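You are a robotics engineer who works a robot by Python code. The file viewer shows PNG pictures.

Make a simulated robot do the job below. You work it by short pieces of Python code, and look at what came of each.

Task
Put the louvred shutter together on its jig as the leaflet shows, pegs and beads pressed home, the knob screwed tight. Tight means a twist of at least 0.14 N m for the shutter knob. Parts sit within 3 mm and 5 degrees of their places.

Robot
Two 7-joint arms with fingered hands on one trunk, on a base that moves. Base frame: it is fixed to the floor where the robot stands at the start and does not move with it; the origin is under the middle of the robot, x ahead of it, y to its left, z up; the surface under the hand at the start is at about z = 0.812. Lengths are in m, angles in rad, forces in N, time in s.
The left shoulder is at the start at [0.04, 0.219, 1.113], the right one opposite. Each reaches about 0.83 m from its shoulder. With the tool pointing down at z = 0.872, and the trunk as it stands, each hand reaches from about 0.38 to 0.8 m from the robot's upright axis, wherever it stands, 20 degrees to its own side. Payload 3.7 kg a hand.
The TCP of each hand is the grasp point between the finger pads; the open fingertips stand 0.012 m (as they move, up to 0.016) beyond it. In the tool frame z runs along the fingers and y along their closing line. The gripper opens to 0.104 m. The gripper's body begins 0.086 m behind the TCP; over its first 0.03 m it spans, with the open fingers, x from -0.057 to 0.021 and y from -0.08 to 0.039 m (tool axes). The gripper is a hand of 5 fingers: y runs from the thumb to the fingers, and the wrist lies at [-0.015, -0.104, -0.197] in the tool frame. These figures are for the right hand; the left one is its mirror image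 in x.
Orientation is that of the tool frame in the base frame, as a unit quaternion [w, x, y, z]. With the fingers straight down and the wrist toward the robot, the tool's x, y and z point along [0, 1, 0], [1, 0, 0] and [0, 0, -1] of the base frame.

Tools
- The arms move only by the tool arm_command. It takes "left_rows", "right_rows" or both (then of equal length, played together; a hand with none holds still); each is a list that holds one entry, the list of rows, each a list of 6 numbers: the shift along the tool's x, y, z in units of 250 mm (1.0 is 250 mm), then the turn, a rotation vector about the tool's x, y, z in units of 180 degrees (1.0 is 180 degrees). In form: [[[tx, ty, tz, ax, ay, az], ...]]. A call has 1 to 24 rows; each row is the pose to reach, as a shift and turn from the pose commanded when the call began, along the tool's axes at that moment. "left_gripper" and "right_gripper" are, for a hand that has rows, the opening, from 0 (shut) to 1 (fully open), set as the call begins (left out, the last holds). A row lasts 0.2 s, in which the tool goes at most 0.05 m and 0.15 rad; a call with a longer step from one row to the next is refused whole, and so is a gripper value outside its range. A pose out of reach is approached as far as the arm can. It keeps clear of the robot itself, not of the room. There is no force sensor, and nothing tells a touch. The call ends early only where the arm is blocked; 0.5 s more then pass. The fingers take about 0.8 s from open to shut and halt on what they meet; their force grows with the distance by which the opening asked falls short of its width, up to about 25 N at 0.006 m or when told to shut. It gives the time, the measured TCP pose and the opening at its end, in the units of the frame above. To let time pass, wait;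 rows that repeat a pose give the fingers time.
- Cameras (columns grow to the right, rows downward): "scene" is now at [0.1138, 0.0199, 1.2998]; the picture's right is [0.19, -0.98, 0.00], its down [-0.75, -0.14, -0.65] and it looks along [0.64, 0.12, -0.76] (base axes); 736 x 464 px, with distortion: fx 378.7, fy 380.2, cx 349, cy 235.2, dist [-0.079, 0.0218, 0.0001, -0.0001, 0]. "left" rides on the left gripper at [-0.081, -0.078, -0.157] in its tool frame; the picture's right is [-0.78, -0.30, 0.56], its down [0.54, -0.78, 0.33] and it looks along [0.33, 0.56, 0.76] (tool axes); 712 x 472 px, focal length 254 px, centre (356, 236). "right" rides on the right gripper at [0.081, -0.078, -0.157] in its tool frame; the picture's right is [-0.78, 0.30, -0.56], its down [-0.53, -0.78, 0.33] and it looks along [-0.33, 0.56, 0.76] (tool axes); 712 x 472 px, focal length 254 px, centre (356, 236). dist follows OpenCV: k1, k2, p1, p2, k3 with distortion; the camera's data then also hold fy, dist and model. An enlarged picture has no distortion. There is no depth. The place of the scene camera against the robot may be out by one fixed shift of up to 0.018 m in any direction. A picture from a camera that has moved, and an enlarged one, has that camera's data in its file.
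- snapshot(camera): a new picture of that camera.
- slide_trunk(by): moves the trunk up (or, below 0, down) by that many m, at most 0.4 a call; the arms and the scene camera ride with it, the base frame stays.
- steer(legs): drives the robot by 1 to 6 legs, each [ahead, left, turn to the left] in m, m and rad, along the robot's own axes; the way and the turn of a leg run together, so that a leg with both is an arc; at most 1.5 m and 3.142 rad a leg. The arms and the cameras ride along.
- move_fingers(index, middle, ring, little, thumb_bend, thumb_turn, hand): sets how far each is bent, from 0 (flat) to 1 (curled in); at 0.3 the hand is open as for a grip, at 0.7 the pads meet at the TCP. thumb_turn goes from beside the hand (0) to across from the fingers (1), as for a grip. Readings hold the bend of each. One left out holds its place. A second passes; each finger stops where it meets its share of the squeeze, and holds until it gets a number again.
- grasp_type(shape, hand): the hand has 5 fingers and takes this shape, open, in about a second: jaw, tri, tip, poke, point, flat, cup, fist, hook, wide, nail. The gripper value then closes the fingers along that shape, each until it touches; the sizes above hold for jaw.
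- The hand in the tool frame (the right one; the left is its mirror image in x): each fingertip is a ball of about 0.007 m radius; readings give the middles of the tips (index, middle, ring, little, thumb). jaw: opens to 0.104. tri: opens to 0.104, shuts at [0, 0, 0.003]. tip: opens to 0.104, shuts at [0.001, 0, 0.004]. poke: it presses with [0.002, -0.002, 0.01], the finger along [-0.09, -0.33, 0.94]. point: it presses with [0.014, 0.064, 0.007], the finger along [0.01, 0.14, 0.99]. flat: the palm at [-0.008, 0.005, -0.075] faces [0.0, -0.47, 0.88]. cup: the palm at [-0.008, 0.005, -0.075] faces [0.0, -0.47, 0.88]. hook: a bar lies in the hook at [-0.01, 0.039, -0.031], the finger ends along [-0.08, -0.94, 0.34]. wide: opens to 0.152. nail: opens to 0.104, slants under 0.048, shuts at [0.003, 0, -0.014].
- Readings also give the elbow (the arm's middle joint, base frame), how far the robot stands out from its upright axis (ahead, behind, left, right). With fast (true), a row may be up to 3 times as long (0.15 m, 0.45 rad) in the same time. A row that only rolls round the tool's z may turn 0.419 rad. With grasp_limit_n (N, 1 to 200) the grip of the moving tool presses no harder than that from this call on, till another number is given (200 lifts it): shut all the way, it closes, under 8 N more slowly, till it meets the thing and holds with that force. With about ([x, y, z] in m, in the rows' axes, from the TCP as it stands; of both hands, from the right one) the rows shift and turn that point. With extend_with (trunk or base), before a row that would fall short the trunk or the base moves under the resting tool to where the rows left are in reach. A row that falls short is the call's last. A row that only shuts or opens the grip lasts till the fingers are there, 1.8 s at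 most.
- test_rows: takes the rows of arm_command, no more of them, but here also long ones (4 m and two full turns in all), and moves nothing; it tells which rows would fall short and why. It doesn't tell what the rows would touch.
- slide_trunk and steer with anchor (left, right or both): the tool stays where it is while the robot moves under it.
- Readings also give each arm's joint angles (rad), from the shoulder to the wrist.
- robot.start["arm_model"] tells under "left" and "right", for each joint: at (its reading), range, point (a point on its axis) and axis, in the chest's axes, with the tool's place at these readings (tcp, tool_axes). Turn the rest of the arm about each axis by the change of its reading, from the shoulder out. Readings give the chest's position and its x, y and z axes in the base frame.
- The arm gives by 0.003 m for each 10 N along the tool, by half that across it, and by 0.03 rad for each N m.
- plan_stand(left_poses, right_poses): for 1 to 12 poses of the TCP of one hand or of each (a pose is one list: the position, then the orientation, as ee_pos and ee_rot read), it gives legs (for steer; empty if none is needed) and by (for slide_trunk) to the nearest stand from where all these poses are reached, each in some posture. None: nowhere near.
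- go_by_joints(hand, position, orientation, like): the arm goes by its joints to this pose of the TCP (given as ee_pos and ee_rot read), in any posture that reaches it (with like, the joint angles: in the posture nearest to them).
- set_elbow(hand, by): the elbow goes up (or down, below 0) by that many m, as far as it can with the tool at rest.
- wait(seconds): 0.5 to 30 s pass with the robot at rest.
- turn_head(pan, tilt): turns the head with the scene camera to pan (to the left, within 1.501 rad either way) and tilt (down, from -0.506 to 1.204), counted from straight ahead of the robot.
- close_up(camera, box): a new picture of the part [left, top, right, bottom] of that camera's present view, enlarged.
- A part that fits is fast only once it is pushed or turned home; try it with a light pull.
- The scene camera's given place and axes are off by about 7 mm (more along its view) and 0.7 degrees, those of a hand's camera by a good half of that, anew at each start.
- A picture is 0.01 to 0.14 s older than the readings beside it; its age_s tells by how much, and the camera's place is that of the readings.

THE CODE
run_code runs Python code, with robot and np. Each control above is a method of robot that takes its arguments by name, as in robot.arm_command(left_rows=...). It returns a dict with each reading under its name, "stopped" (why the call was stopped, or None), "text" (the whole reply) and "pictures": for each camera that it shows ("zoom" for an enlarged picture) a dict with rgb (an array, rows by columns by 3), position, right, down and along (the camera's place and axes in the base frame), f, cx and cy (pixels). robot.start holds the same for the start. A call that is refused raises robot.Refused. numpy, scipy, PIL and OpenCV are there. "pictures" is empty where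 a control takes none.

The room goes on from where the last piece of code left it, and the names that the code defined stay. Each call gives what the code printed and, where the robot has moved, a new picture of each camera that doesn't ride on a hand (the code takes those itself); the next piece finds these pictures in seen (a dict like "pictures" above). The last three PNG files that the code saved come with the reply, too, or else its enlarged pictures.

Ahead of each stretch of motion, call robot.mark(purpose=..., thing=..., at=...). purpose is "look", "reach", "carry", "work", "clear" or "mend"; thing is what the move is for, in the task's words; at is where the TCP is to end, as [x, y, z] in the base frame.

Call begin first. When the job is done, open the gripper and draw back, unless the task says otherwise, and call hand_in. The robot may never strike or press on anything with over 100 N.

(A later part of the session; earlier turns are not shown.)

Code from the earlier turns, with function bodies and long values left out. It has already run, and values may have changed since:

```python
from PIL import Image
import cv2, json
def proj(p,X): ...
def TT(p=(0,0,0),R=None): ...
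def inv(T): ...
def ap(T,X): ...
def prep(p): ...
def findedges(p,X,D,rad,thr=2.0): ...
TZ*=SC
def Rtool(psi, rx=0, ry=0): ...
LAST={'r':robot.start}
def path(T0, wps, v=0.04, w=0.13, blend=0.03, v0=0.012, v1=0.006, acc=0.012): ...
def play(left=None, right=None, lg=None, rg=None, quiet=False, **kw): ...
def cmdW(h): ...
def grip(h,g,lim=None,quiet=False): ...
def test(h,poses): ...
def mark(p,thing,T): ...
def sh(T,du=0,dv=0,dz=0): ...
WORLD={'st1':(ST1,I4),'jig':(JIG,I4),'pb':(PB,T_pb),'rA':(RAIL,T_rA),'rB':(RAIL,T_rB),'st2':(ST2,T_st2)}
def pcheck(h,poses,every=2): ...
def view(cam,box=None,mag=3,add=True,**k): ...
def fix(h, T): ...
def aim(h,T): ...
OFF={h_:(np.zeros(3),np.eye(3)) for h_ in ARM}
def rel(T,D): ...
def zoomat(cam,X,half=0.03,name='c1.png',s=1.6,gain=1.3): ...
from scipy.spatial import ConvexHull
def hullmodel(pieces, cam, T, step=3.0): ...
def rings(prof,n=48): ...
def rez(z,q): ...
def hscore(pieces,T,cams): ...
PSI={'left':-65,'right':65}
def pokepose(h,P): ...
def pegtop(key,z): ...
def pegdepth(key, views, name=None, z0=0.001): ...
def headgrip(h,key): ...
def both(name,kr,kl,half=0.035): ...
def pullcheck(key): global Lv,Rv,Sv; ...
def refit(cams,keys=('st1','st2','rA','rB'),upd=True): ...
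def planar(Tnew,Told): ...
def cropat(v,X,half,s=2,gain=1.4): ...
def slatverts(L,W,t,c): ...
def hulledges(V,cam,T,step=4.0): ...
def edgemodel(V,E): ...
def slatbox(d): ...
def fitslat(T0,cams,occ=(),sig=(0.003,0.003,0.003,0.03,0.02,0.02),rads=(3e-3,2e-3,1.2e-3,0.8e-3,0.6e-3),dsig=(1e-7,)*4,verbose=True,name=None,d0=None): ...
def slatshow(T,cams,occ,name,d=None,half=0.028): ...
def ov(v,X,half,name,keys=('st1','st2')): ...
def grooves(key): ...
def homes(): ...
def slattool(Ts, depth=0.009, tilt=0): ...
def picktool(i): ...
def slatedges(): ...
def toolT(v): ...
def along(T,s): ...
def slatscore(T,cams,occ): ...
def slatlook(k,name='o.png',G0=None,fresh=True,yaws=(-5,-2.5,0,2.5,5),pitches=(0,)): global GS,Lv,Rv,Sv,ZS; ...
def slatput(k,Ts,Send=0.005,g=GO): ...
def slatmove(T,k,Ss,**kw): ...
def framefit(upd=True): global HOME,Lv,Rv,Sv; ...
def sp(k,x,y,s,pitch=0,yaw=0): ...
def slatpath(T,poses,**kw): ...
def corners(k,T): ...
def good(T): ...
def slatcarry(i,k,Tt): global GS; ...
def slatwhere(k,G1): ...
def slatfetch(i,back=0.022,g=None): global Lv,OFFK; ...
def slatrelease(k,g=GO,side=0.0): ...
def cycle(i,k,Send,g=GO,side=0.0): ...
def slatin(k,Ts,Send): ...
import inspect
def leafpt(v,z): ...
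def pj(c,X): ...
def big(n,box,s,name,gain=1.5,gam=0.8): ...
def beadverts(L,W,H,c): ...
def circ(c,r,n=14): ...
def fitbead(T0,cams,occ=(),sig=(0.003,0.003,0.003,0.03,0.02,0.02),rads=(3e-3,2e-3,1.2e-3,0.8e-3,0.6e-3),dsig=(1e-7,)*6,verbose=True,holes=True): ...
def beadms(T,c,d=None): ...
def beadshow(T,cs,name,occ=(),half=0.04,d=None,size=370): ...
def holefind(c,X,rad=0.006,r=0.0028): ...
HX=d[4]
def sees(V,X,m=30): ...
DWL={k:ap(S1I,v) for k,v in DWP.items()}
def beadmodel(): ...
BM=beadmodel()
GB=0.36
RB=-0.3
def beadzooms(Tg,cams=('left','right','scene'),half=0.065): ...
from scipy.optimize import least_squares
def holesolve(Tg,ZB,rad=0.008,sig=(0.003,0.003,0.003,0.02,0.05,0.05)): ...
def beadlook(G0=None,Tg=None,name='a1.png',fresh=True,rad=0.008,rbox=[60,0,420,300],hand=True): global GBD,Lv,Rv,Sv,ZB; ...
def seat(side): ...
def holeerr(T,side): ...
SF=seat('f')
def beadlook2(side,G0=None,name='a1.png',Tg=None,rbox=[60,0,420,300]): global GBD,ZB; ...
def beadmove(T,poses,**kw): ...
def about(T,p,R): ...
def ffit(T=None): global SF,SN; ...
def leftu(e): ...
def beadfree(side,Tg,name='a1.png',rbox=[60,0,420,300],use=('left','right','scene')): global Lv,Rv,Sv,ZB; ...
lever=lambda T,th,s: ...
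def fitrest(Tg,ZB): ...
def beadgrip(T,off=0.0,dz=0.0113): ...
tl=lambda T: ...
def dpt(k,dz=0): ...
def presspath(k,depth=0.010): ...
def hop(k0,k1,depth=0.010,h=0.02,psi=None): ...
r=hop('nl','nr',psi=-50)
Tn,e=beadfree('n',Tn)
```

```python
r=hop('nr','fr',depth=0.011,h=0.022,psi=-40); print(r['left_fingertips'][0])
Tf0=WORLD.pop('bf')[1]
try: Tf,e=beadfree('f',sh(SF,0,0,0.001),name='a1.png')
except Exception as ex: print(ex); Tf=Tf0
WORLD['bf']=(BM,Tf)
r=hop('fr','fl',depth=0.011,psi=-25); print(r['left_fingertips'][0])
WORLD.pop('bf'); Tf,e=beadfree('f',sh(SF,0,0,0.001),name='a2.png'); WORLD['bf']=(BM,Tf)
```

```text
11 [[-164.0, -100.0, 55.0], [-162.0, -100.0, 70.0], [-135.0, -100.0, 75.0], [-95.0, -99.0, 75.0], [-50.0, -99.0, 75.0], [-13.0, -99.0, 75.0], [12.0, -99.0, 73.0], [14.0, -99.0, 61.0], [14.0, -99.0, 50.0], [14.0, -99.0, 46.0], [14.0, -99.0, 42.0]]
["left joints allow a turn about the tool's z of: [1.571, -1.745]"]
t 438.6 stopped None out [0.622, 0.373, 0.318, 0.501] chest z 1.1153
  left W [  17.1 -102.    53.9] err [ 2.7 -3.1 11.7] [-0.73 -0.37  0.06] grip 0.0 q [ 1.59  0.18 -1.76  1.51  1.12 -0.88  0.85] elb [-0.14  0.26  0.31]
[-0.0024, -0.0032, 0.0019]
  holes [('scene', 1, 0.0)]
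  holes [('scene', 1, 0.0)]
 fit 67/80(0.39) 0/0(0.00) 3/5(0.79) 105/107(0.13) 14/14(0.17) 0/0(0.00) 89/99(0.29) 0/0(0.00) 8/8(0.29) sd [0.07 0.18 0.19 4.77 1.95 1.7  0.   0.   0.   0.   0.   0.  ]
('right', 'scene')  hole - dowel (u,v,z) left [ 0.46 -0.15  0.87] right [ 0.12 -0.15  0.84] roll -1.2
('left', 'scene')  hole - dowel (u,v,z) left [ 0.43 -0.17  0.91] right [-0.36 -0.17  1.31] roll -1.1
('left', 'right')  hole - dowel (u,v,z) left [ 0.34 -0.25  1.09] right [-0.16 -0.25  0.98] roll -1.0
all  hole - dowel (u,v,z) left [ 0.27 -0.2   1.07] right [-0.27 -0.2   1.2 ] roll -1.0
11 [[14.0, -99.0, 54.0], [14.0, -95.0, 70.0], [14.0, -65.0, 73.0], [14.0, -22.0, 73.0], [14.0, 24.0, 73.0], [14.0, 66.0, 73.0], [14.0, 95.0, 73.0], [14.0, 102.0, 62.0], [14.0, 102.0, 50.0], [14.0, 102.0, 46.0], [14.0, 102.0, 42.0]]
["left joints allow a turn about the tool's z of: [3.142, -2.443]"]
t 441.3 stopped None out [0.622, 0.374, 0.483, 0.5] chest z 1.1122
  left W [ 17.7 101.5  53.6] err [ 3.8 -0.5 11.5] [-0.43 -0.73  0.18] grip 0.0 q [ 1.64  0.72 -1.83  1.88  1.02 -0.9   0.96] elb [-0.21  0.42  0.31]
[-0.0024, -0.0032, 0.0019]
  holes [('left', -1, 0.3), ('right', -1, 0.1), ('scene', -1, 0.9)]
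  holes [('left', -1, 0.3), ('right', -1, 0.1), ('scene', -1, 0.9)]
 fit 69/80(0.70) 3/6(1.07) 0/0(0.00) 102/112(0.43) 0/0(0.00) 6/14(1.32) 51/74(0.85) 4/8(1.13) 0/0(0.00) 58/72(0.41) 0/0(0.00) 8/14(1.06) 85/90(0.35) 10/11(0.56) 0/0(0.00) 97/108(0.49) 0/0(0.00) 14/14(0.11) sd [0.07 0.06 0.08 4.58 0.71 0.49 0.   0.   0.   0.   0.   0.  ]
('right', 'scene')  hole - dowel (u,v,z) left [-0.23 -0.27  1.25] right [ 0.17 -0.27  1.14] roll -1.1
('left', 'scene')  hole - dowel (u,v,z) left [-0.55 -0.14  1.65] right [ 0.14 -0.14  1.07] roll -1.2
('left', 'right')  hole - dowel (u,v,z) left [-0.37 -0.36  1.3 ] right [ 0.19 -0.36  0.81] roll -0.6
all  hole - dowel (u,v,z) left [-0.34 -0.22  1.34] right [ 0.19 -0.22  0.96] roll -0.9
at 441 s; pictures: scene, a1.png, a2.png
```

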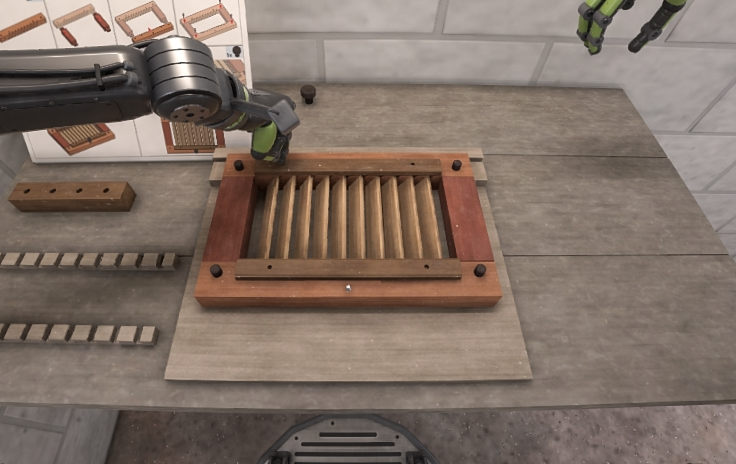

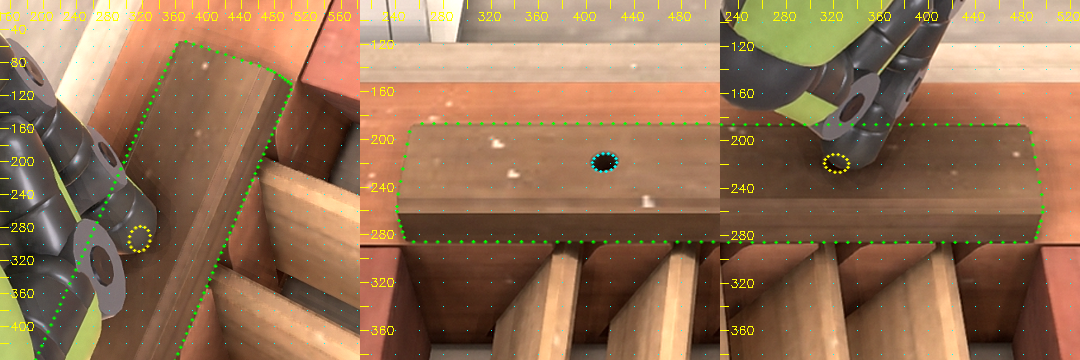

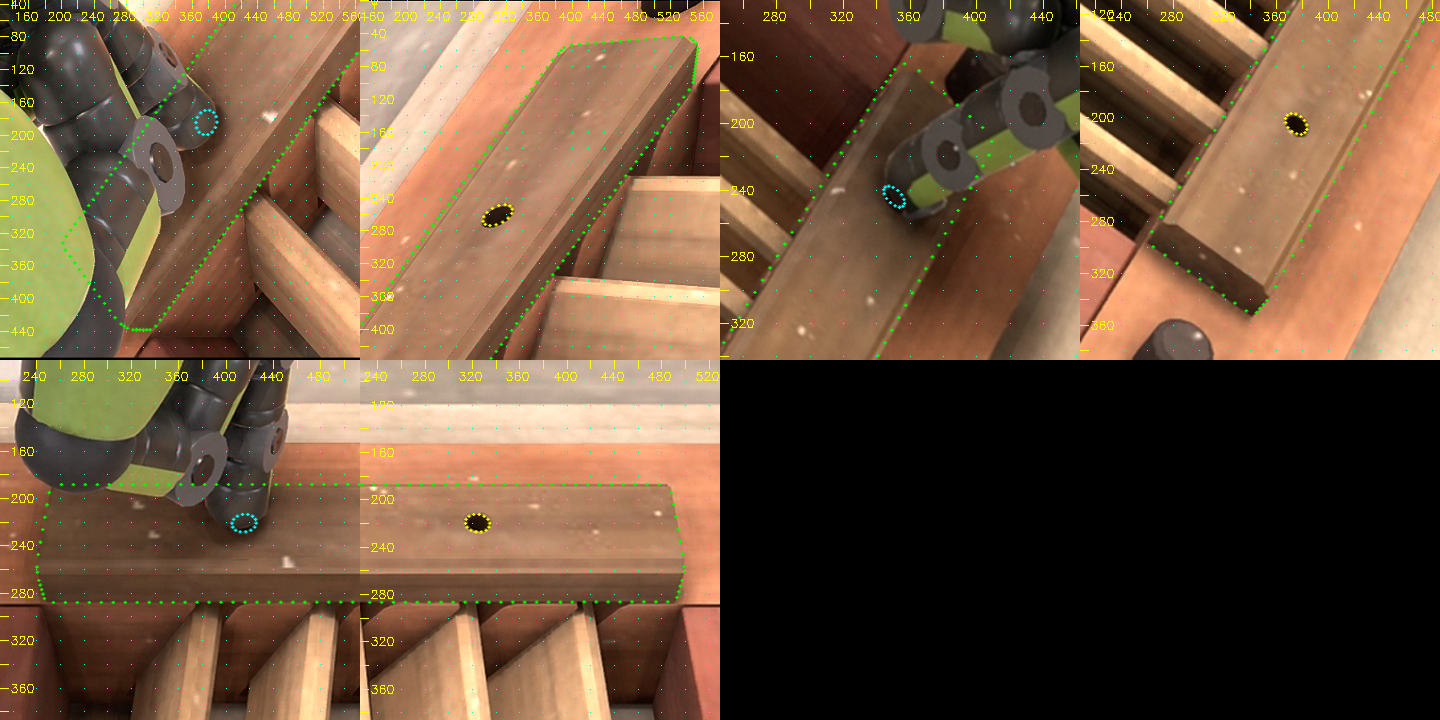

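```python
ffit()
for side,key in (('f','bf'),('n','bn')):
    T0=WORLD.pop(key)[1]; T,e=beadfree(side,T0,name=None); WORLD[key]=(BM,T); st=WORLD['st1' if side=='f' else 'st2'][1]
    print(side,'over stile top',(ap(inv(st)@T,[[HX,0,0],[-HX,0,0]])*1000-[0,0,33.5]).round(2).tolist())
z=zoomat('scene',ap(SF,[-0.13,0,0]),0.02,'a1.png',s=1.4,gain=1.7); z=zoomat('left',ap(SF,[0.03,0.0136,0]),0.02,'a2.png',s=1.4,gain=1.7)
```

```text
frame moved [-0.11 -0.06] -0.005
mm [-1.13  1.1   0.74] deg [ 0.  -0.2  0.1]
  holes [('left', -1, 0.1), ('right', -1, 0.4), ('scene', -1, 0.5)]
  holes [('left', -1, 0.1), ('right', -1, 0.4), ('scene', -1, 0.5)]
 fit 70/81(0.51) 2/5(1.46) 0/0(0.00) 102/114(0.27) 0/0(0.00) 6/14(1.36) 42/66(0.91) 5/10(1.07) 0/0(0.00) 57/74(0.53) 0/0(0.00) 10/14(0.75) 82/89(0.32) 9/10(0.54) 0/0(0.00) 96/107(0.24) 0/0(0.00) 14/14(0.22) sd [0.07 0.06 0.08 4.38 0.74 0.49 0.   0.   0.   0.   0.   0.  ]
('right', 'scene')  hole - dowel (u,v,z) left [-0.01 -0.23  1.13] right [ 0.29 -0.23  1.12] roll -1.1
('left', 'scene')  hole - dowel (u,v,z) left [-0.   -0.21  1.14] right [ 0.47 -0.21  0.89] roll -1.2
('left', 'right')  hole - dowel (u,v,z) left [-0.08 -0.34  1.23] right [ 0.47 -0.34  0.79] roll -1.0
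all  hole - dowel (u,v,z) left [-0.1  -0.24  1.26] right [ 0.46 -0.24  0.89] roll -1.2
f over stile top [[14.64, 99.85, 0.87], [14.85, -100.31, 0.52]]
  holes [('right', 1, 1.5), ('right', -1, 1.7), ('scene', 1, 1.1), ('scene', -1, 0.6)]
  holes [('right', 1, 1.5), ('right', -1, 1.7), ('scene', 1, 1.1), ('scene', -1, 0.6)]
 fit 94/101(0.36) 11/14(0.58) 0/0(0.00) 98/98(0.33) 0/0(0.00) 14/14(0.57) 110/116(0.33) 13/14(0.23) 0/0(0.00) 111/117(0.23) 0/0(0.00) 13/14(0.22) sd [0.06 0.04 0.05 6.71 0.5  0.28 0.   0.   0.   0.   0.   0.  ]
('right', 'scene')  hole - dowel (u,v,z) left [ 0.26 -0.23  0.71] right [ 0.21 -0.23  0.63] roll -0.5
('left', 'scene')  hole - dowel (u,v,z) left [ 0.39 -0.14  0.47] right [ 0.16 -0.14  0.77] roll -0.4
('left', 'right')  hole - dowel (u,v,z) left [0.15 0.12 0.36] right [-0.07  0.12  0.06] roll -0.6
all  hole - dowel (u,v,z) left [ 0.26 -0.23  0.71] right [ 0.22 -0.23  0.63] roll -0.5
n over stile top [[-13.76, 99.57, 1.03], [-13.76, -100.59, 0.8]]
at 441 s; pictures: a1.png, a2.png
```

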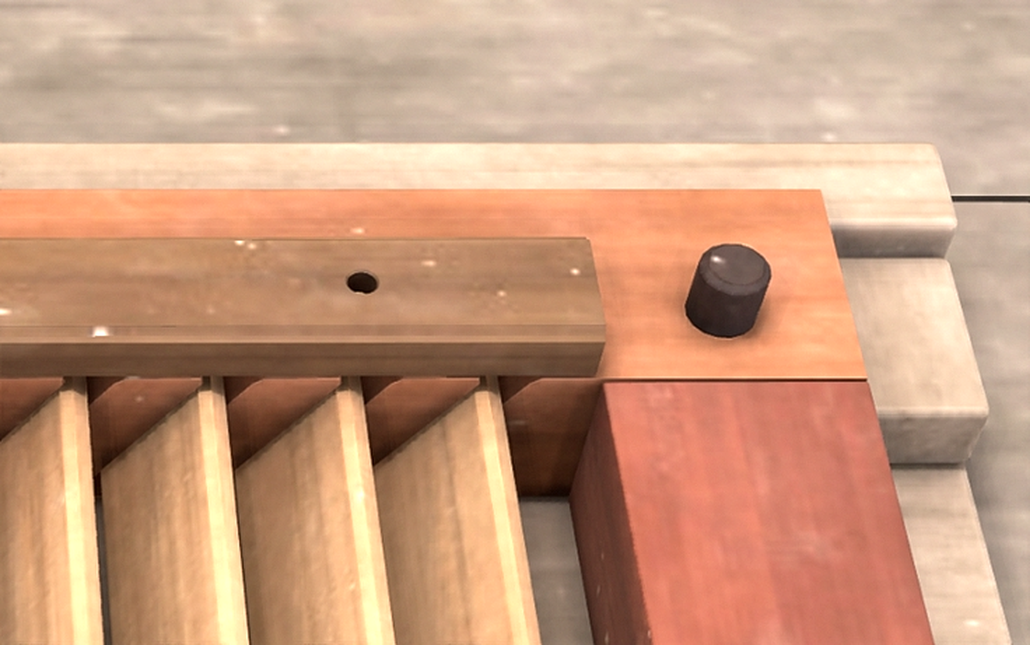

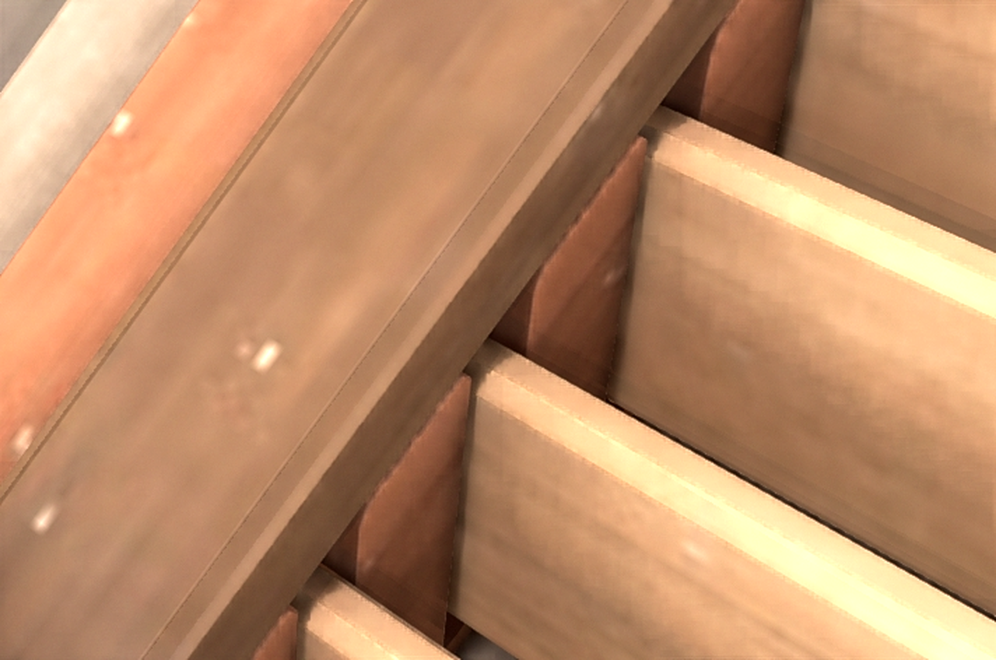

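```python
KP=np.array([0.241,0.079,0.008])
Lv=view('left',[100,0,712,472],2.2,add=False,verbose=True); Rv=view('right',[60,0,520,300],3,add=False); Sv=view('scene',[150,60,600,390],2.5,add=False)
VW={'scene':Sv,'right':Rv,'left':Lv}; ZK=[rez(zoomat(cm,KP,0.01,None),V_) for cm,V_ in VW.items() if sees(V_,KP,10)]; print([z['cam'] for z in ZK])
def crops(cs,X,half,name,gain=2.2,size=500,ms=None):
    ims=[]
    for c in cs:
        p_=proj(c,np.array(X)); hp=half*c['f']/((np.array(X)-c['position'])@c['along']); s=size/2/hp; M=np.array([[s,0,size/2-p_[0]*s],[0,s,size/2-p_[1]*s]]); a=cv2.warpAffine(c['rgb'],M,(size,size),flags=cv2.INTER_CUBIC); a=((a/255*gain).clip(0,1)**0.8*255).astype(np.uint8)
        if ms is not None:
            for q_ in proj(c,ms(c)): cv2.circle(a,tuple((M@np.r_[q_,1]).round().astype(int).tolist()),1,(0,255,0),-1)
        ims.append(a)
    Image.fromarray(np.hstack(ims)).save(name)
crops(ZK,KP,0.03,'a1.png'); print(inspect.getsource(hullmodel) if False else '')
```

```text
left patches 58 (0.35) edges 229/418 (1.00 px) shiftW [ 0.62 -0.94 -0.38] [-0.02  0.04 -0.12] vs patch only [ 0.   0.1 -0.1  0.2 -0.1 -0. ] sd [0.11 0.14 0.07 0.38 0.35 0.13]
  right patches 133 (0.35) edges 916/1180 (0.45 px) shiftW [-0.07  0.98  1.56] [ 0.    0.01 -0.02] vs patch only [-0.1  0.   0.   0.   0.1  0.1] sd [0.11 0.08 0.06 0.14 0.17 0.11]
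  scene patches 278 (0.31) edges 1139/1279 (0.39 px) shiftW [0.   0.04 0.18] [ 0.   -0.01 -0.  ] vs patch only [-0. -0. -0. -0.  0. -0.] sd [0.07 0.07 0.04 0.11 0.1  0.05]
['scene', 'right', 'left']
at 441 s; pictures: a1.png
```

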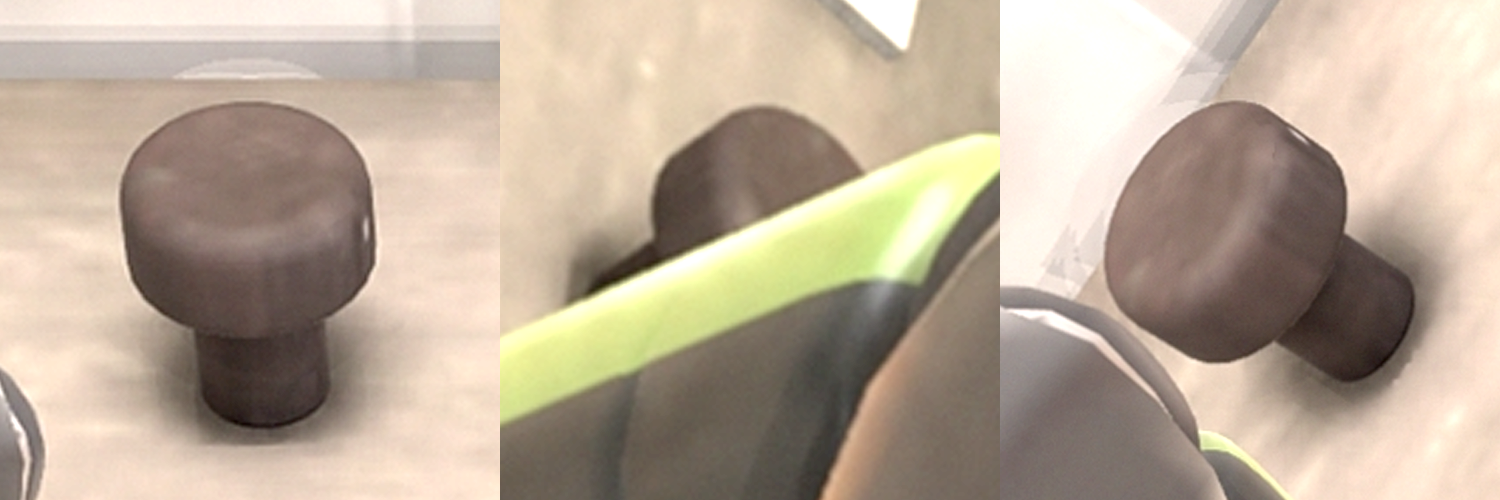

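```python
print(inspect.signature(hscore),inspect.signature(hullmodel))
def knobprof(rs,rh,z0,z1,c0,c1):
    return [[(rs-0.0006,0),(rs,0.0006),(rs,z0+0.001)],[(rh-c0,z0),(rh,z0+c0),(rh,z1-c1),(rh-0.29*c1,z1-0.29*c1),(rh-c1,z1)]]
def knobpieces(d): return [rings(p) for p in knobprof(*d)]
KD=np.array([0.0078,0.015,0.017,0.032,0.0008,0.003])
# silhouette points from the dark mask, fitted by distance to the model outline
def silpoly(c,T,d):
    o=[]
    for P in knobpieces(d):
        uv=proj(c,ap(T,P)); o.append(uv[ConvexHull(uv).vertices])
    return o
def sdist(poly,Q):
    a=poly; b=np.roll(poly,-1,0); n=np.c_[(b-a)[:,1],-(b-a)[:,0]]; n/=np.linalg.norm(n,axis=1)[:,None]
    if ((a.mean(0)-a)*n).sum(1).mean()>0: n=-n
    return ((Q[:,None]-a[None])*n[None]).sum(2).max(1)
def edgepts(c,T,d,rad):
    m=hullmodel(knobpieces(d),c,T); X=ap(T,m.P); cc=dict(c); cc['bad']=np.zeros(c['rgb'].shape[:2],np.uint8); ok,q,n,w=findedges(cc,X,m.D@T[:3,:3].T,rad*c['f']/np.linalg.norm(T[:3,3]-c['position'])); return q[ok]
for z in ZK: prep(z)
cs=[ZK[0],ZK[2]]; x=np.r_[0.241,0.079,KD]
for rad in (3e-3,2e-3,1.2e-3,0.7e-3):
    Q=[edgepts(c,TT([x[0],x[1],TZ+0.0002]),x[2:],rad) for c in cs]
    f=lambda y:np.r_[np.concatenate([np.min([sdist(p,q) for p in silpoly(c,TT([y[0],y[1],TZ+0.0002]),y[2:])],0) for c,q in zip(cs,Q)])/0.5,(y[2:]-KD)/[0.002,0.002,0.003,0.003,0.001,0.001]]
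    o=least_squares(f,x,loss='cauchy',x_scale=1e-3,diff_step=None); x=o.x; print((x*1000).round(2),[len(q) for q in Q],np.median(np.abs(o.fun)).round(2))
KD=x[2:].copy(); KT=TT([x[0],x[1],TZ+0.0002]); KPC=knobpieces(KD)
crops(ZK,KP,0.03,'a1.png',ms=lambda c:ap(KT,hullmodel(KPC,c,KT).P))
```

```text
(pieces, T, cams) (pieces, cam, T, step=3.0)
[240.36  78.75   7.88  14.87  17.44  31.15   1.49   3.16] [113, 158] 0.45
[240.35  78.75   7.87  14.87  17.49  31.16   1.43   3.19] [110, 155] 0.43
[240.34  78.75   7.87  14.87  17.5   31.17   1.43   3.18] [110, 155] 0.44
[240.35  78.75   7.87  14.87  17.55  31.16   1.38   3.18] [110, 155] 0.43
at 441 s; pictures: a1.png
```

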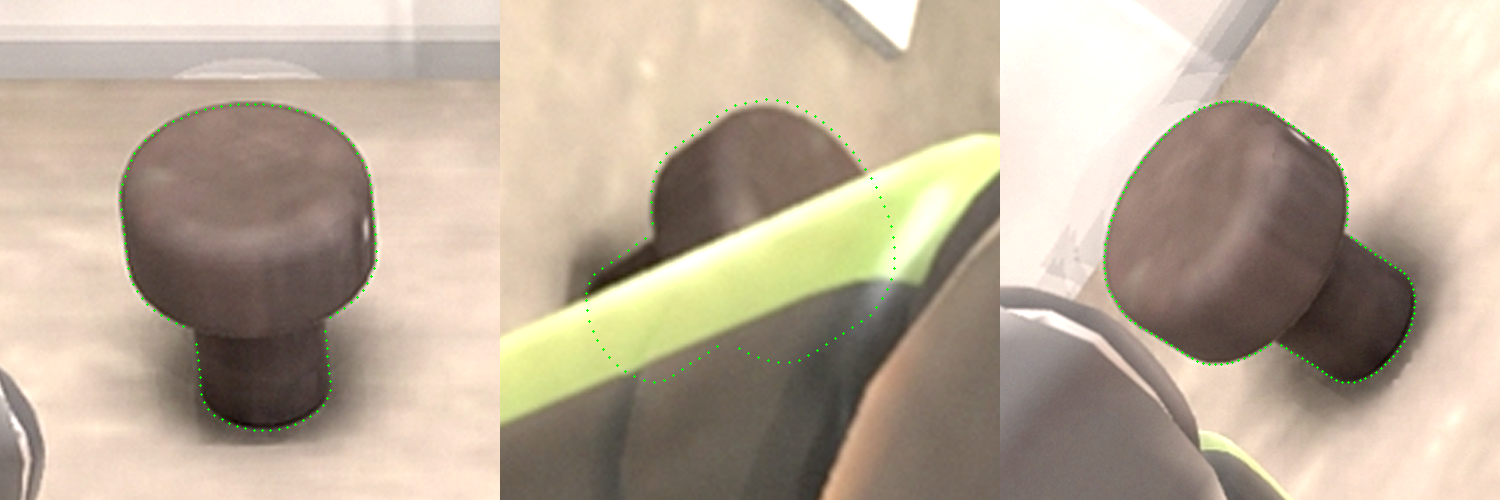

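```python
def pullpose(side,off): S=seat(side); return S@TT([off,0,0.0128],Rtool(-90,RB))
gS=pullpose('f',0.04); C=cmdW('left'); OFF['left']=(np.array([0.0,-0.0008,0.0005]),np.eye(3))
mark('reach','bead',gS)
p=path(C,[(sh(C,0,0,0.030),0.015),aim('left',sh(gS,0,0,0.036))],v=0.04,w=0.14,v0=0.012,v1=0.01); r=play(left=p,quiet=True)
r=robot.grasp_type(shape='tri',hand='left'); LAST['r']=r
Lv=view('left',[240,0,712,472],2.2,add=False); print(rel(toolT(Lv),gS)); fix('left',toolT(Lv)); OFF['left']=(OFF['left'][0],np.eye(3))
r=play(left=[aim('left',sh(gS,0,0,z)) for z in (0.034,0.029,0.021,0.012,0.005,0.0)],lg=GB,grasp_limit_n=4); print(r['left_fingertips'])
Lv=view('left',[240,0,712,472],2.2,add=False,verbose=False); d=toolT(Lv)[:3,3]-gS[:3,3]; print(rel(toolT(Lv),gS)); assert np.abs(d).max()<0.0025
mark('work','bead',sh(gS,0,0,0.004)); r=grip('left',0.0,lim=4); print(r['left_fingertips'])
C=cmdW('left'); r=play(left=[sh(C,0,0,0.002),sh(C,0,0,0.004)]); print(r['left_fingertips'])
T0=WORLD.pop('bf')[1]; T,e=beadfree('f',T0); WORLD['bf']=(BM,T0); print(rel(toolT(Lv),gS))
```

```text
left patches 60 (0.41) edges 262/413 (0.70 px) shiftW [ 2.16 -0.87 -0.07] [ 0.1   0.   -0.05] vs patch only [ 0.1 -0.1 -0.  -0.2 -0.2 -0. ] sd [0.16 0.13 0.05 0.34 0.47 0.14]
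off mm [ 0.65  1.26 36.31] deg [0.04 0.16 0.17]
  offset [-0.6 -2.1  0.2] [-0.04 -0.16 -0.17]
["left joints allow a turn about the tool's z of: [3.142, -2.094]"]
t 446.1 stopped None out [0.623, 0.371, 0.397, 0.501] chest z 1.1157
  left W [12.7 39.5 47.3] err [0.  0.4 0.3] [-0.1   0.22  0.11] grip 0.0386 q [ 1.6   0.43 -1.79  1.83  0.87 -1.3   1.57] elb [-0.16  0.34  0.31]
[[-0.009, 0.0273, 0.004], [0.0089, 0.0266, 0.0044], [0.0253, -0.0077, -0.0563], [0.036, -0.008, -0.0625], [0.0, -0.0251, 0.0033]]
off mm [-0.72 -0.2  -0.72] deg [0.04 0.16 0.21]
["left joints allow a turn about the tool's z of: [3.142, -2.094]"]
t 447.2 stopped None out [0.623, 0.371, 0.398, 0.501] chest z 1.1157
  left W [13.8 40.  46.1] err [ 1.1  0.9 -0.9] [-0.12  0.05  0.11] grip 0.024 q [ 1.6   0.43 -1.79  1.83  0.87 -1.3   1.57] elb [-0.16  0.34  0.31]
[[-0.0096, 0.0202, 0.0043], [0.0084, 0.0209, 0.0036], [0.0254, -0.0071, -0.0567], [0.0363, -0.0078, -0.0634], [0.0008, -0.0187, 0.0032]]
["left joints allow a turn about the tool's z of: [3.142, -2.094]"]
t 448.1 stopped None out [0.623, 0.371, 0.398, 0.501] chest z 1.1157
  left W [12.6 39.7 48.1] err [-0.   0.7 -2.9] [-0.03  0.13  0.11] grip 0.0234 q [ 1.6   0.44 -1.79  1.84  0.87 -1.31  1.57] elb [-0.16  0.33  0.31]
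[[-0.0089, 0.0194, 0.0047], [0.0084, 0.0184, 0.0041], [0.0248, -0.0057, -0.0626], [0.0366, -0.0071, -0.0657], [0.0008, -0.0187, 0.0032]]
  holes [('left', -1, 0.9), ('right', 1, 0.3), ('right', -1, 0.3), ('scene', 1, 1.4), ('scene', -1, 1.7)]
  holes [('left', -1, 0.9), ('right', 1, 0.3), ('right', -1, 0.3), ('scene', 1, 1.4), ('scene', -1, 1.7)]
 fit 60/99(0.83) 0/0(0.00) 11/14(0.56) 39/61(0.74) 14/14(0.53) 0/0(0.00) 51/69(0.64) 0/0(0.00) 5/11(1.24) 80/89(0.23) 14/14(0.27) 0/0(0.00) 100/107(0.25) 0/0(0.00) 13/14(0.22) sd [0.06 0.06 0.07 4.63 0.78 0.61 0.   0.   0.   0.   0.   0.  ]
('right', 'scene')  hole - dowel (u,v,z) left [ 0.2  -0.16  0.71] right [ 0.12 -0.16  0.99] roll -1.2
('left', 'scene')  hole - dowel (u,v,z) left [ 0.03 -0.11  0.89] right [-0.23 -0.11  1.33] roll -1.1
('left', 'right')  hole - dowel (u,v,z) left [ 0.15 -0.44  0.7 ] right [-0.08 -0.44  0.73] roll -0.3
all  hole - dowel (u,v,z) left [ 0.15 -0.18  0.76] right [ 0.01 -0.18  1.07] roll -1.1
off mm [-0.19  0.12  2.55] deg [0.07 0.04 0.22]
at 448 s; pictures: scene, a1.png
```

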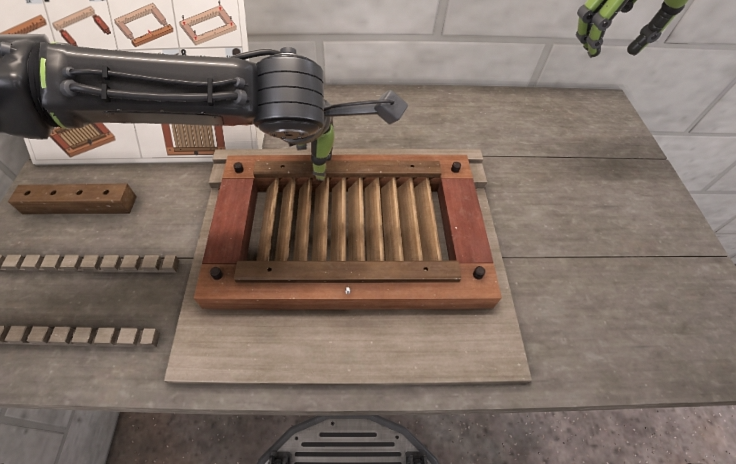

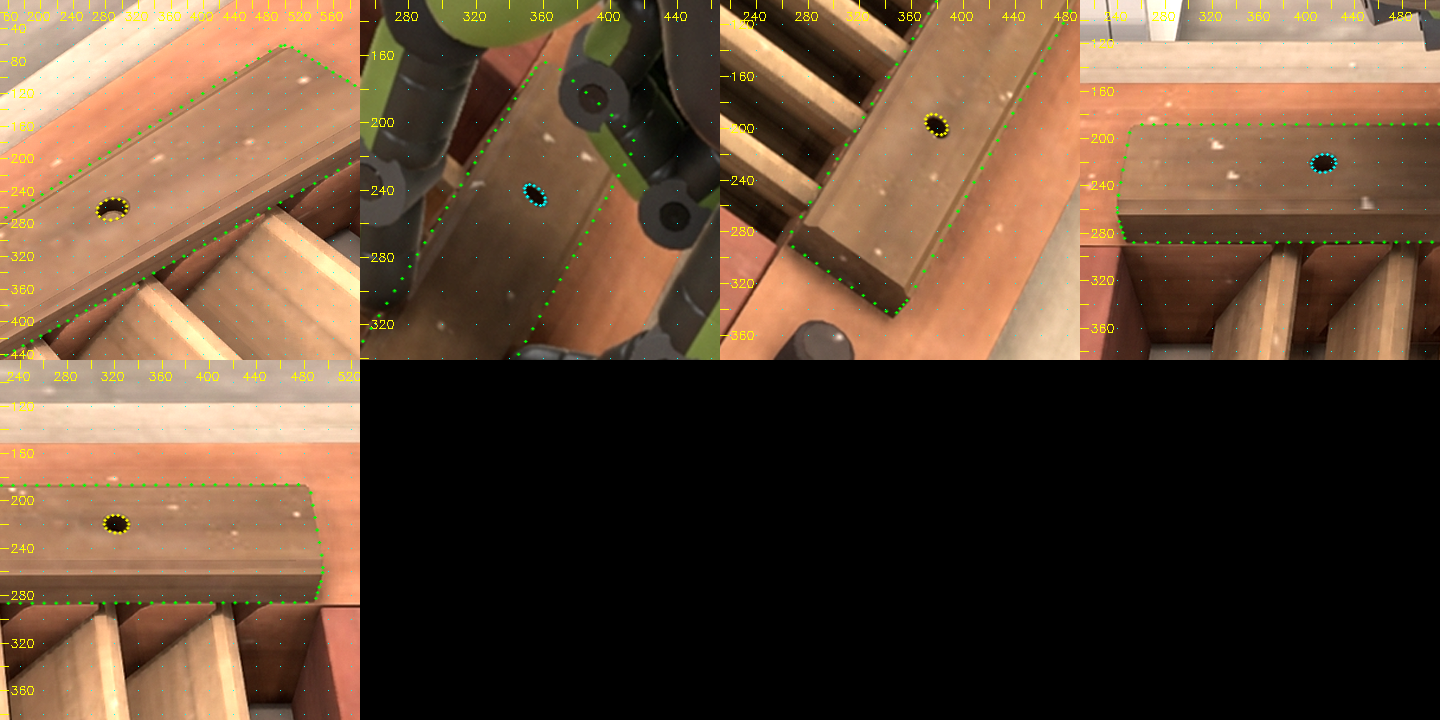

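```python
gS=pullpose('n',-0.028); C=cmdW('left'); mark('reach','bead',gS); OFF['left']=(np.array([-0.0002,-0.001,0.0005]),np.eye(3))
p=path(sh(C,0,0,0.003),[(sh(C,0,0,0.030),0.016),aim('left',sh(gS,0,0,0.034)),(aim('left',gS),0.009)],v=0.047,w=0.14,v0=0.008,v1=0.006,acc=0.014,blend=0.015)
print(len(p),[(T[:3,3]*1000).round().tolist() for T in p]); t=test('left',p); assert t.startswith('every row'),t
r=play(left=[sh(C,0,0,0.001),sh(C,0,0,0.003)]+p,lg=GB)
Lv=view('left',[240,0,712,472],2.2,add=False,verbose=False); d=toolT(Lv)[:3,3]-gS[:3,3]; print(rel(toolT(Lv),gS)); assert np.abs(d[[0,2]]).max()<0.0025
mark('work','bead',sh(gS,0,0,0.004)); r=grip('left',0.0,lim=4); print(r['left_fingertips'])
C=cmdW('left'); r=play(left=[sh(C,0,0,0.002),sh(C,0,0,0.004)]); print(r['left_fingertips'])
T0=WORLD.pop('bn')[1]; T,e=beadfree('n',T0); WORLD['bn']=(BM,T0); print(rel(toolT(Lv),gS))
```

```text
10 [[13.0, 39.0, 64.0], [6.0, 37.0, 80.0], [-23.0, 26.0, 81.0], [-63.0, 10.0, 81.0], [-106.0, -6.0, 81.0], [-142.0, -19.0, 81.0], [-164.0, -27.0, 76.0], [-166.0, -28.0, 63.0], [-166.0, -28.0, 55.0], [-166.0, -28.0, 47.0]]
["left joints allow a turn about the tool's z of: [1.396, -1.047]"]
t 450.9 stopped None out [0.623, 0.372, 0.315, 0.501] chest z 1.1157
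  left W [-164.9  -28.9   45.3] err [ 1.1 -0.6 -1.9] [-0.03  0.13  0.06] grip 0.0377 q [ 1.58  0.14 -1.81  2.24  0.88 -1.73  2.13] elb [-0.14  0.24  0.3 ]
off mm [ 1.05 -0.24 -1.13] deg [0.08 0.1  0.12]
["left joints allow a turn about the tool's z of: [1.396, -1.047]"]
t 452.2 stopped None out [0.623, 0.371, 0.315, 0.501] chest z 1.1157
  left W [-164.4  -30.    46.3] err [ 1.5 -1.7 -0.9] [-0.1   0.22  0.06] grip 0.0228 q [ 1.58  0.14 -1.81  2.24  0.88 -1.73  2.12] elb [-0.14  0.24  0.3 ]
[[-0.009, 0.0178, 0.0035], [0.0081, 0.0181, 0.0046], [0.0257, -0.0068, -0.0579], [0.0359, -0.009, -0.0651], [0.0002, -0.0203, 0.003]]
["left joints allow a turn about the tool's z of: [1.396, -1.047]"]
t 452.9 stopped None out [0.623, 0.371, 0.315, 0.501] chest z 1.1151
  left W [-165.7  -27.9   48. ] err [ 0.3  0.4 -3.2] [-0.1   0.22  0.06] grip 0.0224 q [ 1.59  0.14 -1.8   2.24  0.89 -1.73  2.12] elb [-0.14  0.24  0.3 ]
[[-0.009, 0.0178, 0.0035], [0.0088, 0.018, 0.0056], [0.0257, -0.0063, -0.0632], [0.037, -0.0056, -0.0676], [0.0002, -0.0203, 0.003]]
  holes [('left', 1, 0.6), ('left', -1, 0.5), ('right', -1, 1.9), ('scene', 1, 2.1), ('scene', -1, 0.0)]
  holes [('left', 1, 0.6), ('left', -1, 0.5), ('right', -1, 1.9), ('scene', 1, 2.1), ('scene', -1, 0.0)]
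 fit 68/75(0.34) 14/14(0.30) 0/0(0.00) 95/99(0.15) 0/0(0.00) 12/14(0.47) 73/76(0.42) 0/0(0.00) 14/14(0.39) 72/85(0.32) 13/14(0.32) 0/0(0.00) 39/40(0.34) 0/0(0.00) 13/14(0.21) sd [0.04 0.04 0.06 6.55 0.6  0.31 0.   0.   0.   0.   0.   0.  ]
('right', 'scene')  hole - dowel (u,v,z) left [-0.04 -0.23  0.96] right [-0.08 -0.23  0.81] roll -0.7
('left', 'scene')  hole - dowel (u,v,z) left [ 0.16 -0.22  0.64] right [-0.11 -0.22  0.74] roll -0.5
('left', 'right')  hole - dowel (u,v,z) left [ 0.18 -0.26  0.73] right [-0.15 -0.26  0.78] roll -0.7
all  hole - dowel (u,v,z) left [ 0.14 -0.23  0.68] right [-0.14 -0.23  0.79] roll -0.5
off mm [ 0.85 -0.04  2.35] deg [0.03 0.15 0.13]
at 453 s; pictures: scene, a1.png
```

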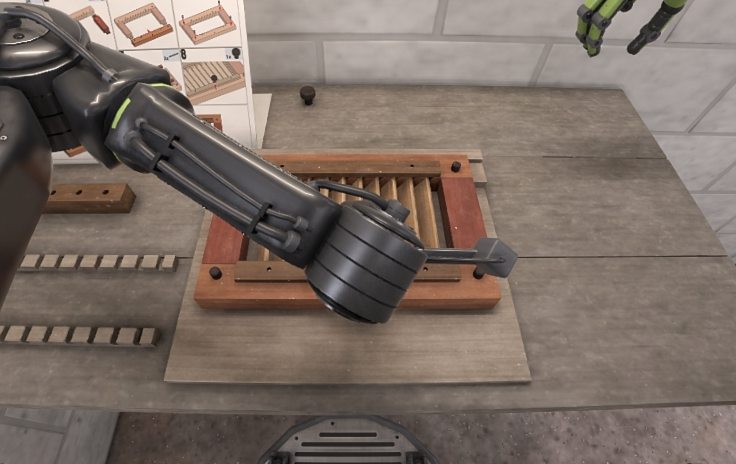

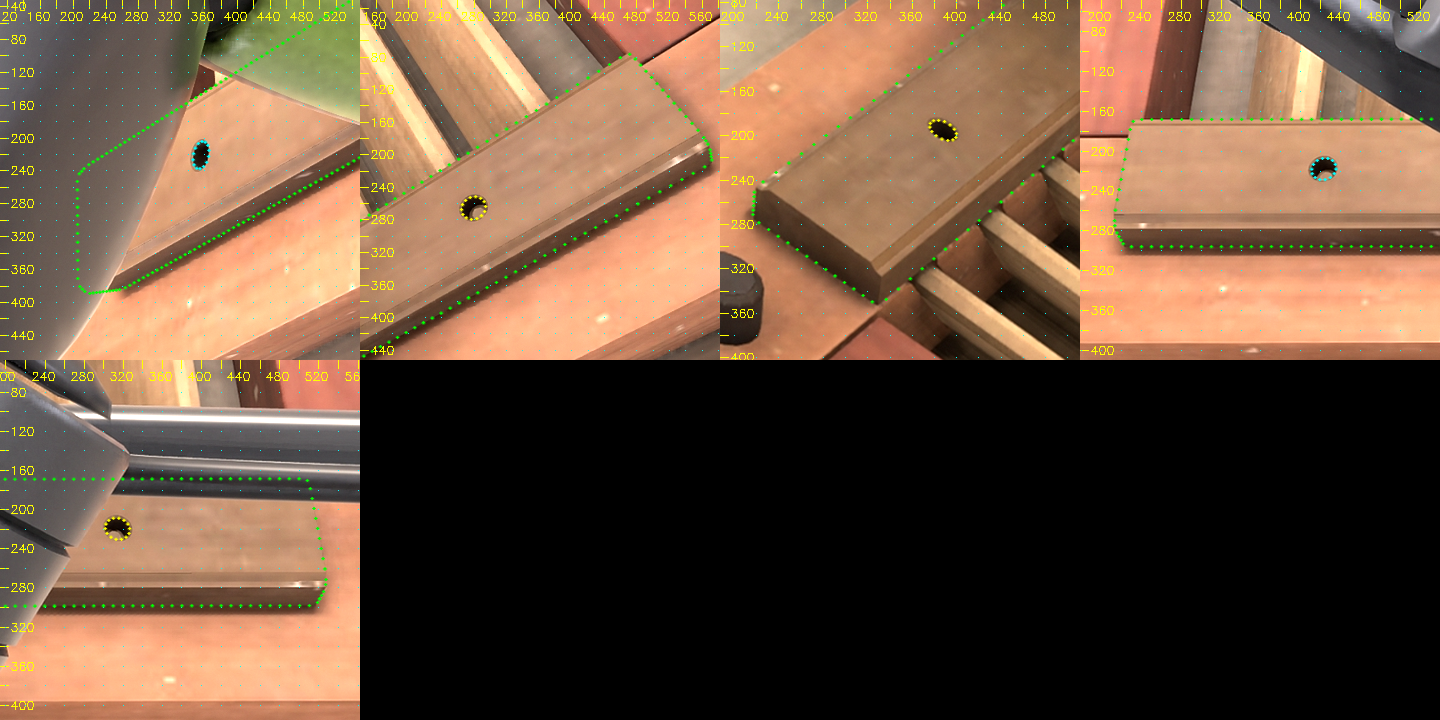

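```python
ffit(); ST=ap(WORLD['st1'][1],DWL['stud']); print(ST)
def knobtool(P,psi,rx=0,dz=0.0235): return TT(np.array(P)+[0,0,dz],Rtool(psi,rx))@TT([0,0,-0.0037])
C=cmdW('left'); u0=sh(C,0,0,0.04)
for psi,rx in ((0,0),(-10,0),(10,0),(-10,-4),(0,-4),(-10,-7),(0,-7),(-20,-7),(-10,-10)):
    g=knobtool(KT[:3,3],psi,rx); t=test('left',[u0,sh(g,-0.03,0,0.05),g]); print(psi,rx,t[:160].replace('\n',' | '))
pcheck('left',[knobtool(KT[:3,3],a,b) for a,b in ((0,0),(-10,0),(-10,-4),(-10,-7),(-10,-10))],1)
ps=[knobtool(ST+[0,0,0.008],a) for a in range(40,-181,-20)]
pcheck('left',ps,1); print(test('left',[u0]+ps)[:1200])
print([(j['range']) for j in robot.start['arm_model']['left']['joints']] if isinstance(robot.start['arm_model']['left'],dict) and 'joints' in robot.start['arm_model']['left'] else robot.start['arm_model']['left'])
```

```text
frame moved [-0.32  0.11] -0.017
mm [-1.46  1.19  0.74] deg [ 0.   -0.2   0.08]
[-0.1923  0.0009  0.034 ]
0 0 every row is in reach | left fingertips at the last pose, as now bent (base frame): [[0.866, 0.151, 0.824], [0.861, 0.169, 0.823], [0.834, 0.179, 0.891], [0.831, 
-10 0 every row is in reach | left fingertips at the last pose, as now bent (base frame): [[0.864, 0.148, 0.824], [0.863, 0.166, 0.823], [0.838, 0.18, 0.891], [0.838, 0
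10 0 left hand would fall short: row 3 (row 3: the arm is stretched; short by 0.007 m and 0.0 rad; the last pose is in reach with the trunk moved by -0.05 m; with ex
-10 -4 every row is in reach | left fingertips at the last pose, as now bent (base frame): [[0.864, 0.148, 0.826], [0.863, 0.166, 0.825], [0.834, 0.18, 0.891], [0.832, 0
0 -4 every row is in reach | left fingertips at the last pose, as now bent (base frame): [[0.865, 0.151, 0.826], [0.861, 0.169, 0.825], [0.83, 0.178, 0.891], [0.826, 0
-10 -7 every row is in reach | left fingertips at the last pose, as now bent (base frame): [[0.864, 0.148, 0.826], [0.863, 0.166, 0.825], [0.83, 0.18, 0.89], [0.829, 0.1
0 -7 every row is in reach | left fingertips at the last pose, as now bent (base frame): [[0.865, 0.151, 0.826], [0.861, 0.169, 0.825], [0.826, 0.177, 0.89], [0.823, 0
-20 -7 every row is in reach | left fingertips at the last pose, as now bent (base frame): [[0.863, 0.145, 0.826], [0.865, 0.163, 0.825], [0.835, 0.182, 0.89], [0.835, 0
-10 -10 every row is in reach | left fingertips at the last pose, as now bent (base frame): [[0.864, 0.148, 0.827], [0.863, 0.166, 0.826], [0.827, 0.18, 0.889], [0.825, 0
0 [0.24  0.079 0.016] D 0.611 e 0.0006 sw -170 [ 1.43 -0.14 -1.68  0.13  1.42 -0.8   0.38] 
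1 [0.24  0.079 0.016] D 0.611 e 0.0012 sw -174 [ 1.42 -0.11 -1.59  0.13  1.5  -0.78  0.1 ] 
2 [0.24  0.079 0.016] D 0.611 e 0.0094 sw -91 [ 1.41 -0.13 -1.59  0.08  1.52 -0.71  0.06] sw -20..140 elbow v max 0.220
3 [0.24  0.079 0.016] D 0.611 e 0.0172 sw -89 [ 1.4  -0.13 -1.62  0.08  1.54 -0.66  0.06] sw -20..140 elbow v max 0.239
4 [0.24  0.079 0.016] D 0.611 e 0.0247 sw -88 [ 1.39 -0.13 -1.65  0.08  1.57 -0.6   0.07] sw -20..140 elbow v max 0.254
0 [-0.192  0.001  0.069] D 0.324 e 0.0000 sw 102 [ 1.69 -0.01 -1.78  2.16  1.37 -1.95  2.84] sw 110..160 elbow v max 0.185
1 [-0.192  0.001  0.069] D 0.289 e 0.0001 sw 105 [ 1.73  0.06 -1.81  2.29  1.19 -1.84  2.57] sw 100..160 elbow v max 0.221
2 [-0.192  0.001  0.069] D 0.259 e 0.0002 sw 107 [ 1.77  0.17 -1.86  2.4   1.01 -1.66  2.28] sw 90..170 elbow v max 0.266
3 [-0.192  0.001  0.069] D 0.242 e 0.0006 sw 109 [ 1.81  0.3  -1.93  2.46  0.86 -1.41  1.95] sw 60..170 elbow v max 0.316
4 [-0.192  0.001  0.069] D 0.242 e 0.0014 sw 111 [ 1.86  0.44 -2.    2.46  0.8  -1.09  1.6 ] sw 30..160 elbow v max 0.360
5 [-0.192  0.001  0.069] D 0.257 e 0.0000 sw 115 [ 1.94  0.52 -2.09  2.41  0.87 -0.73  1.19] sw 20..150 elbow v max 0.389
6 [-0.192  0.001  0.069] D 0.286 e 0.0000 sw 128 [ 2.13  0.45 -2.31  2.3   1.18 -0.31  0.67] sw 20..140 elbow v max 0.399
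7 [-0.192  0.001  0.069] D 0.321 e 0.0000 sw 145 [ 2.28  0.25 -2.51  2.17  0.14  0.21  1.52] sw 30..130 elbow v max 0.392
8 [-0.192  0.001  0.069] D 0.357 e 0.0001 sw 144 [ 2.23  0.21 -2.48  2.03  0.01  0.5   1.38] sw 30..130 elbow v max 0.372
9 [-0.192  0.001  0.069] D 0.390 e 0.0001 sw 142 [ 2.17  0.16 -2.42  1.89 -0.1   0.76  1.24] sw 40..130 elbow v max 0.343
10 [-0.192  0.001  0.069] D 0.417 e 0.0000 sw 141 [ 2.12  0.08 -2.37  1.77 -0.21  0.99  1.08] sw 50..130 elbow v max 0.308
11 [-0.192  0.001  0.069] D 0.436 e 0.0001 sw 140 [ 2.08  0.   -2.32  1.68 -0.32  1.18  0.9 ] sw 60..140 elbow v max 0.273
left hand would fall short: row 13 (row 13: the arm would meet the robot's body; short by 0.0 m and 2.007 rad; another posture of the arm reaches the last pose; with extend_with the robot looks for a place from which the rows are in reach)
left fingertips at the last pose, as now bent (base frame): [[0.424, -0.018, 0.878], [0.429, -0.035, 0.877], [0.456, -0.045, 0.945], [0.458, -0.057, 0.95], [0.463, -0.017, 0.879]]
{'at': [0.24644, 1.82544, 0.43895, 2.01411, 1.7935, -1.49557, 0.54], 'range': [[-1.15192, 2.96706], [-0.40143, 2.56563], [-2.56563, 2.56563], [0.03491, 2.51327], [-2.86234, 2.86234], [-2.00713, 2.00713], [-3.00197, 3.00197]], 'point': [[0.0389, 0.1487, 0.0009], [0.0389, 0.2173, 0.001], [0.0331, 0.3093, 0.0244], [0.0349, 0.5219, 0.0914], [0.1087, 0.4905, 0.1438], [0.2537, 0.3884, 0.2343], [0.2869, 0.3885, 0.1904]], 'axis': [[0.0, -1.0, -0.0017], [0.9696, -0.0004, 0.2449], [0.0617, -0.9673, -0.2458], [0.6265, 0.2293, -0.7449], [-0.7283, 0.5126, -0.4548], [-0.4091, -0.8577, -0.3115], [-0.603, -0.0022, 0.7978]], 'slides': [False, False, False, False, False, False, False], 'tcp': [0.3584, 0.3739, 0.0372], 'tool_axes': [[-0.0013, 1.0, 0.0018], [1.0, 0.0013, 0.0015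], [0.0015, 0.0018, -1.0]]}
at 453 s; pictures: scene, 5504_zoom.png, 5505_zoom.png, 5506_zoom.png
```

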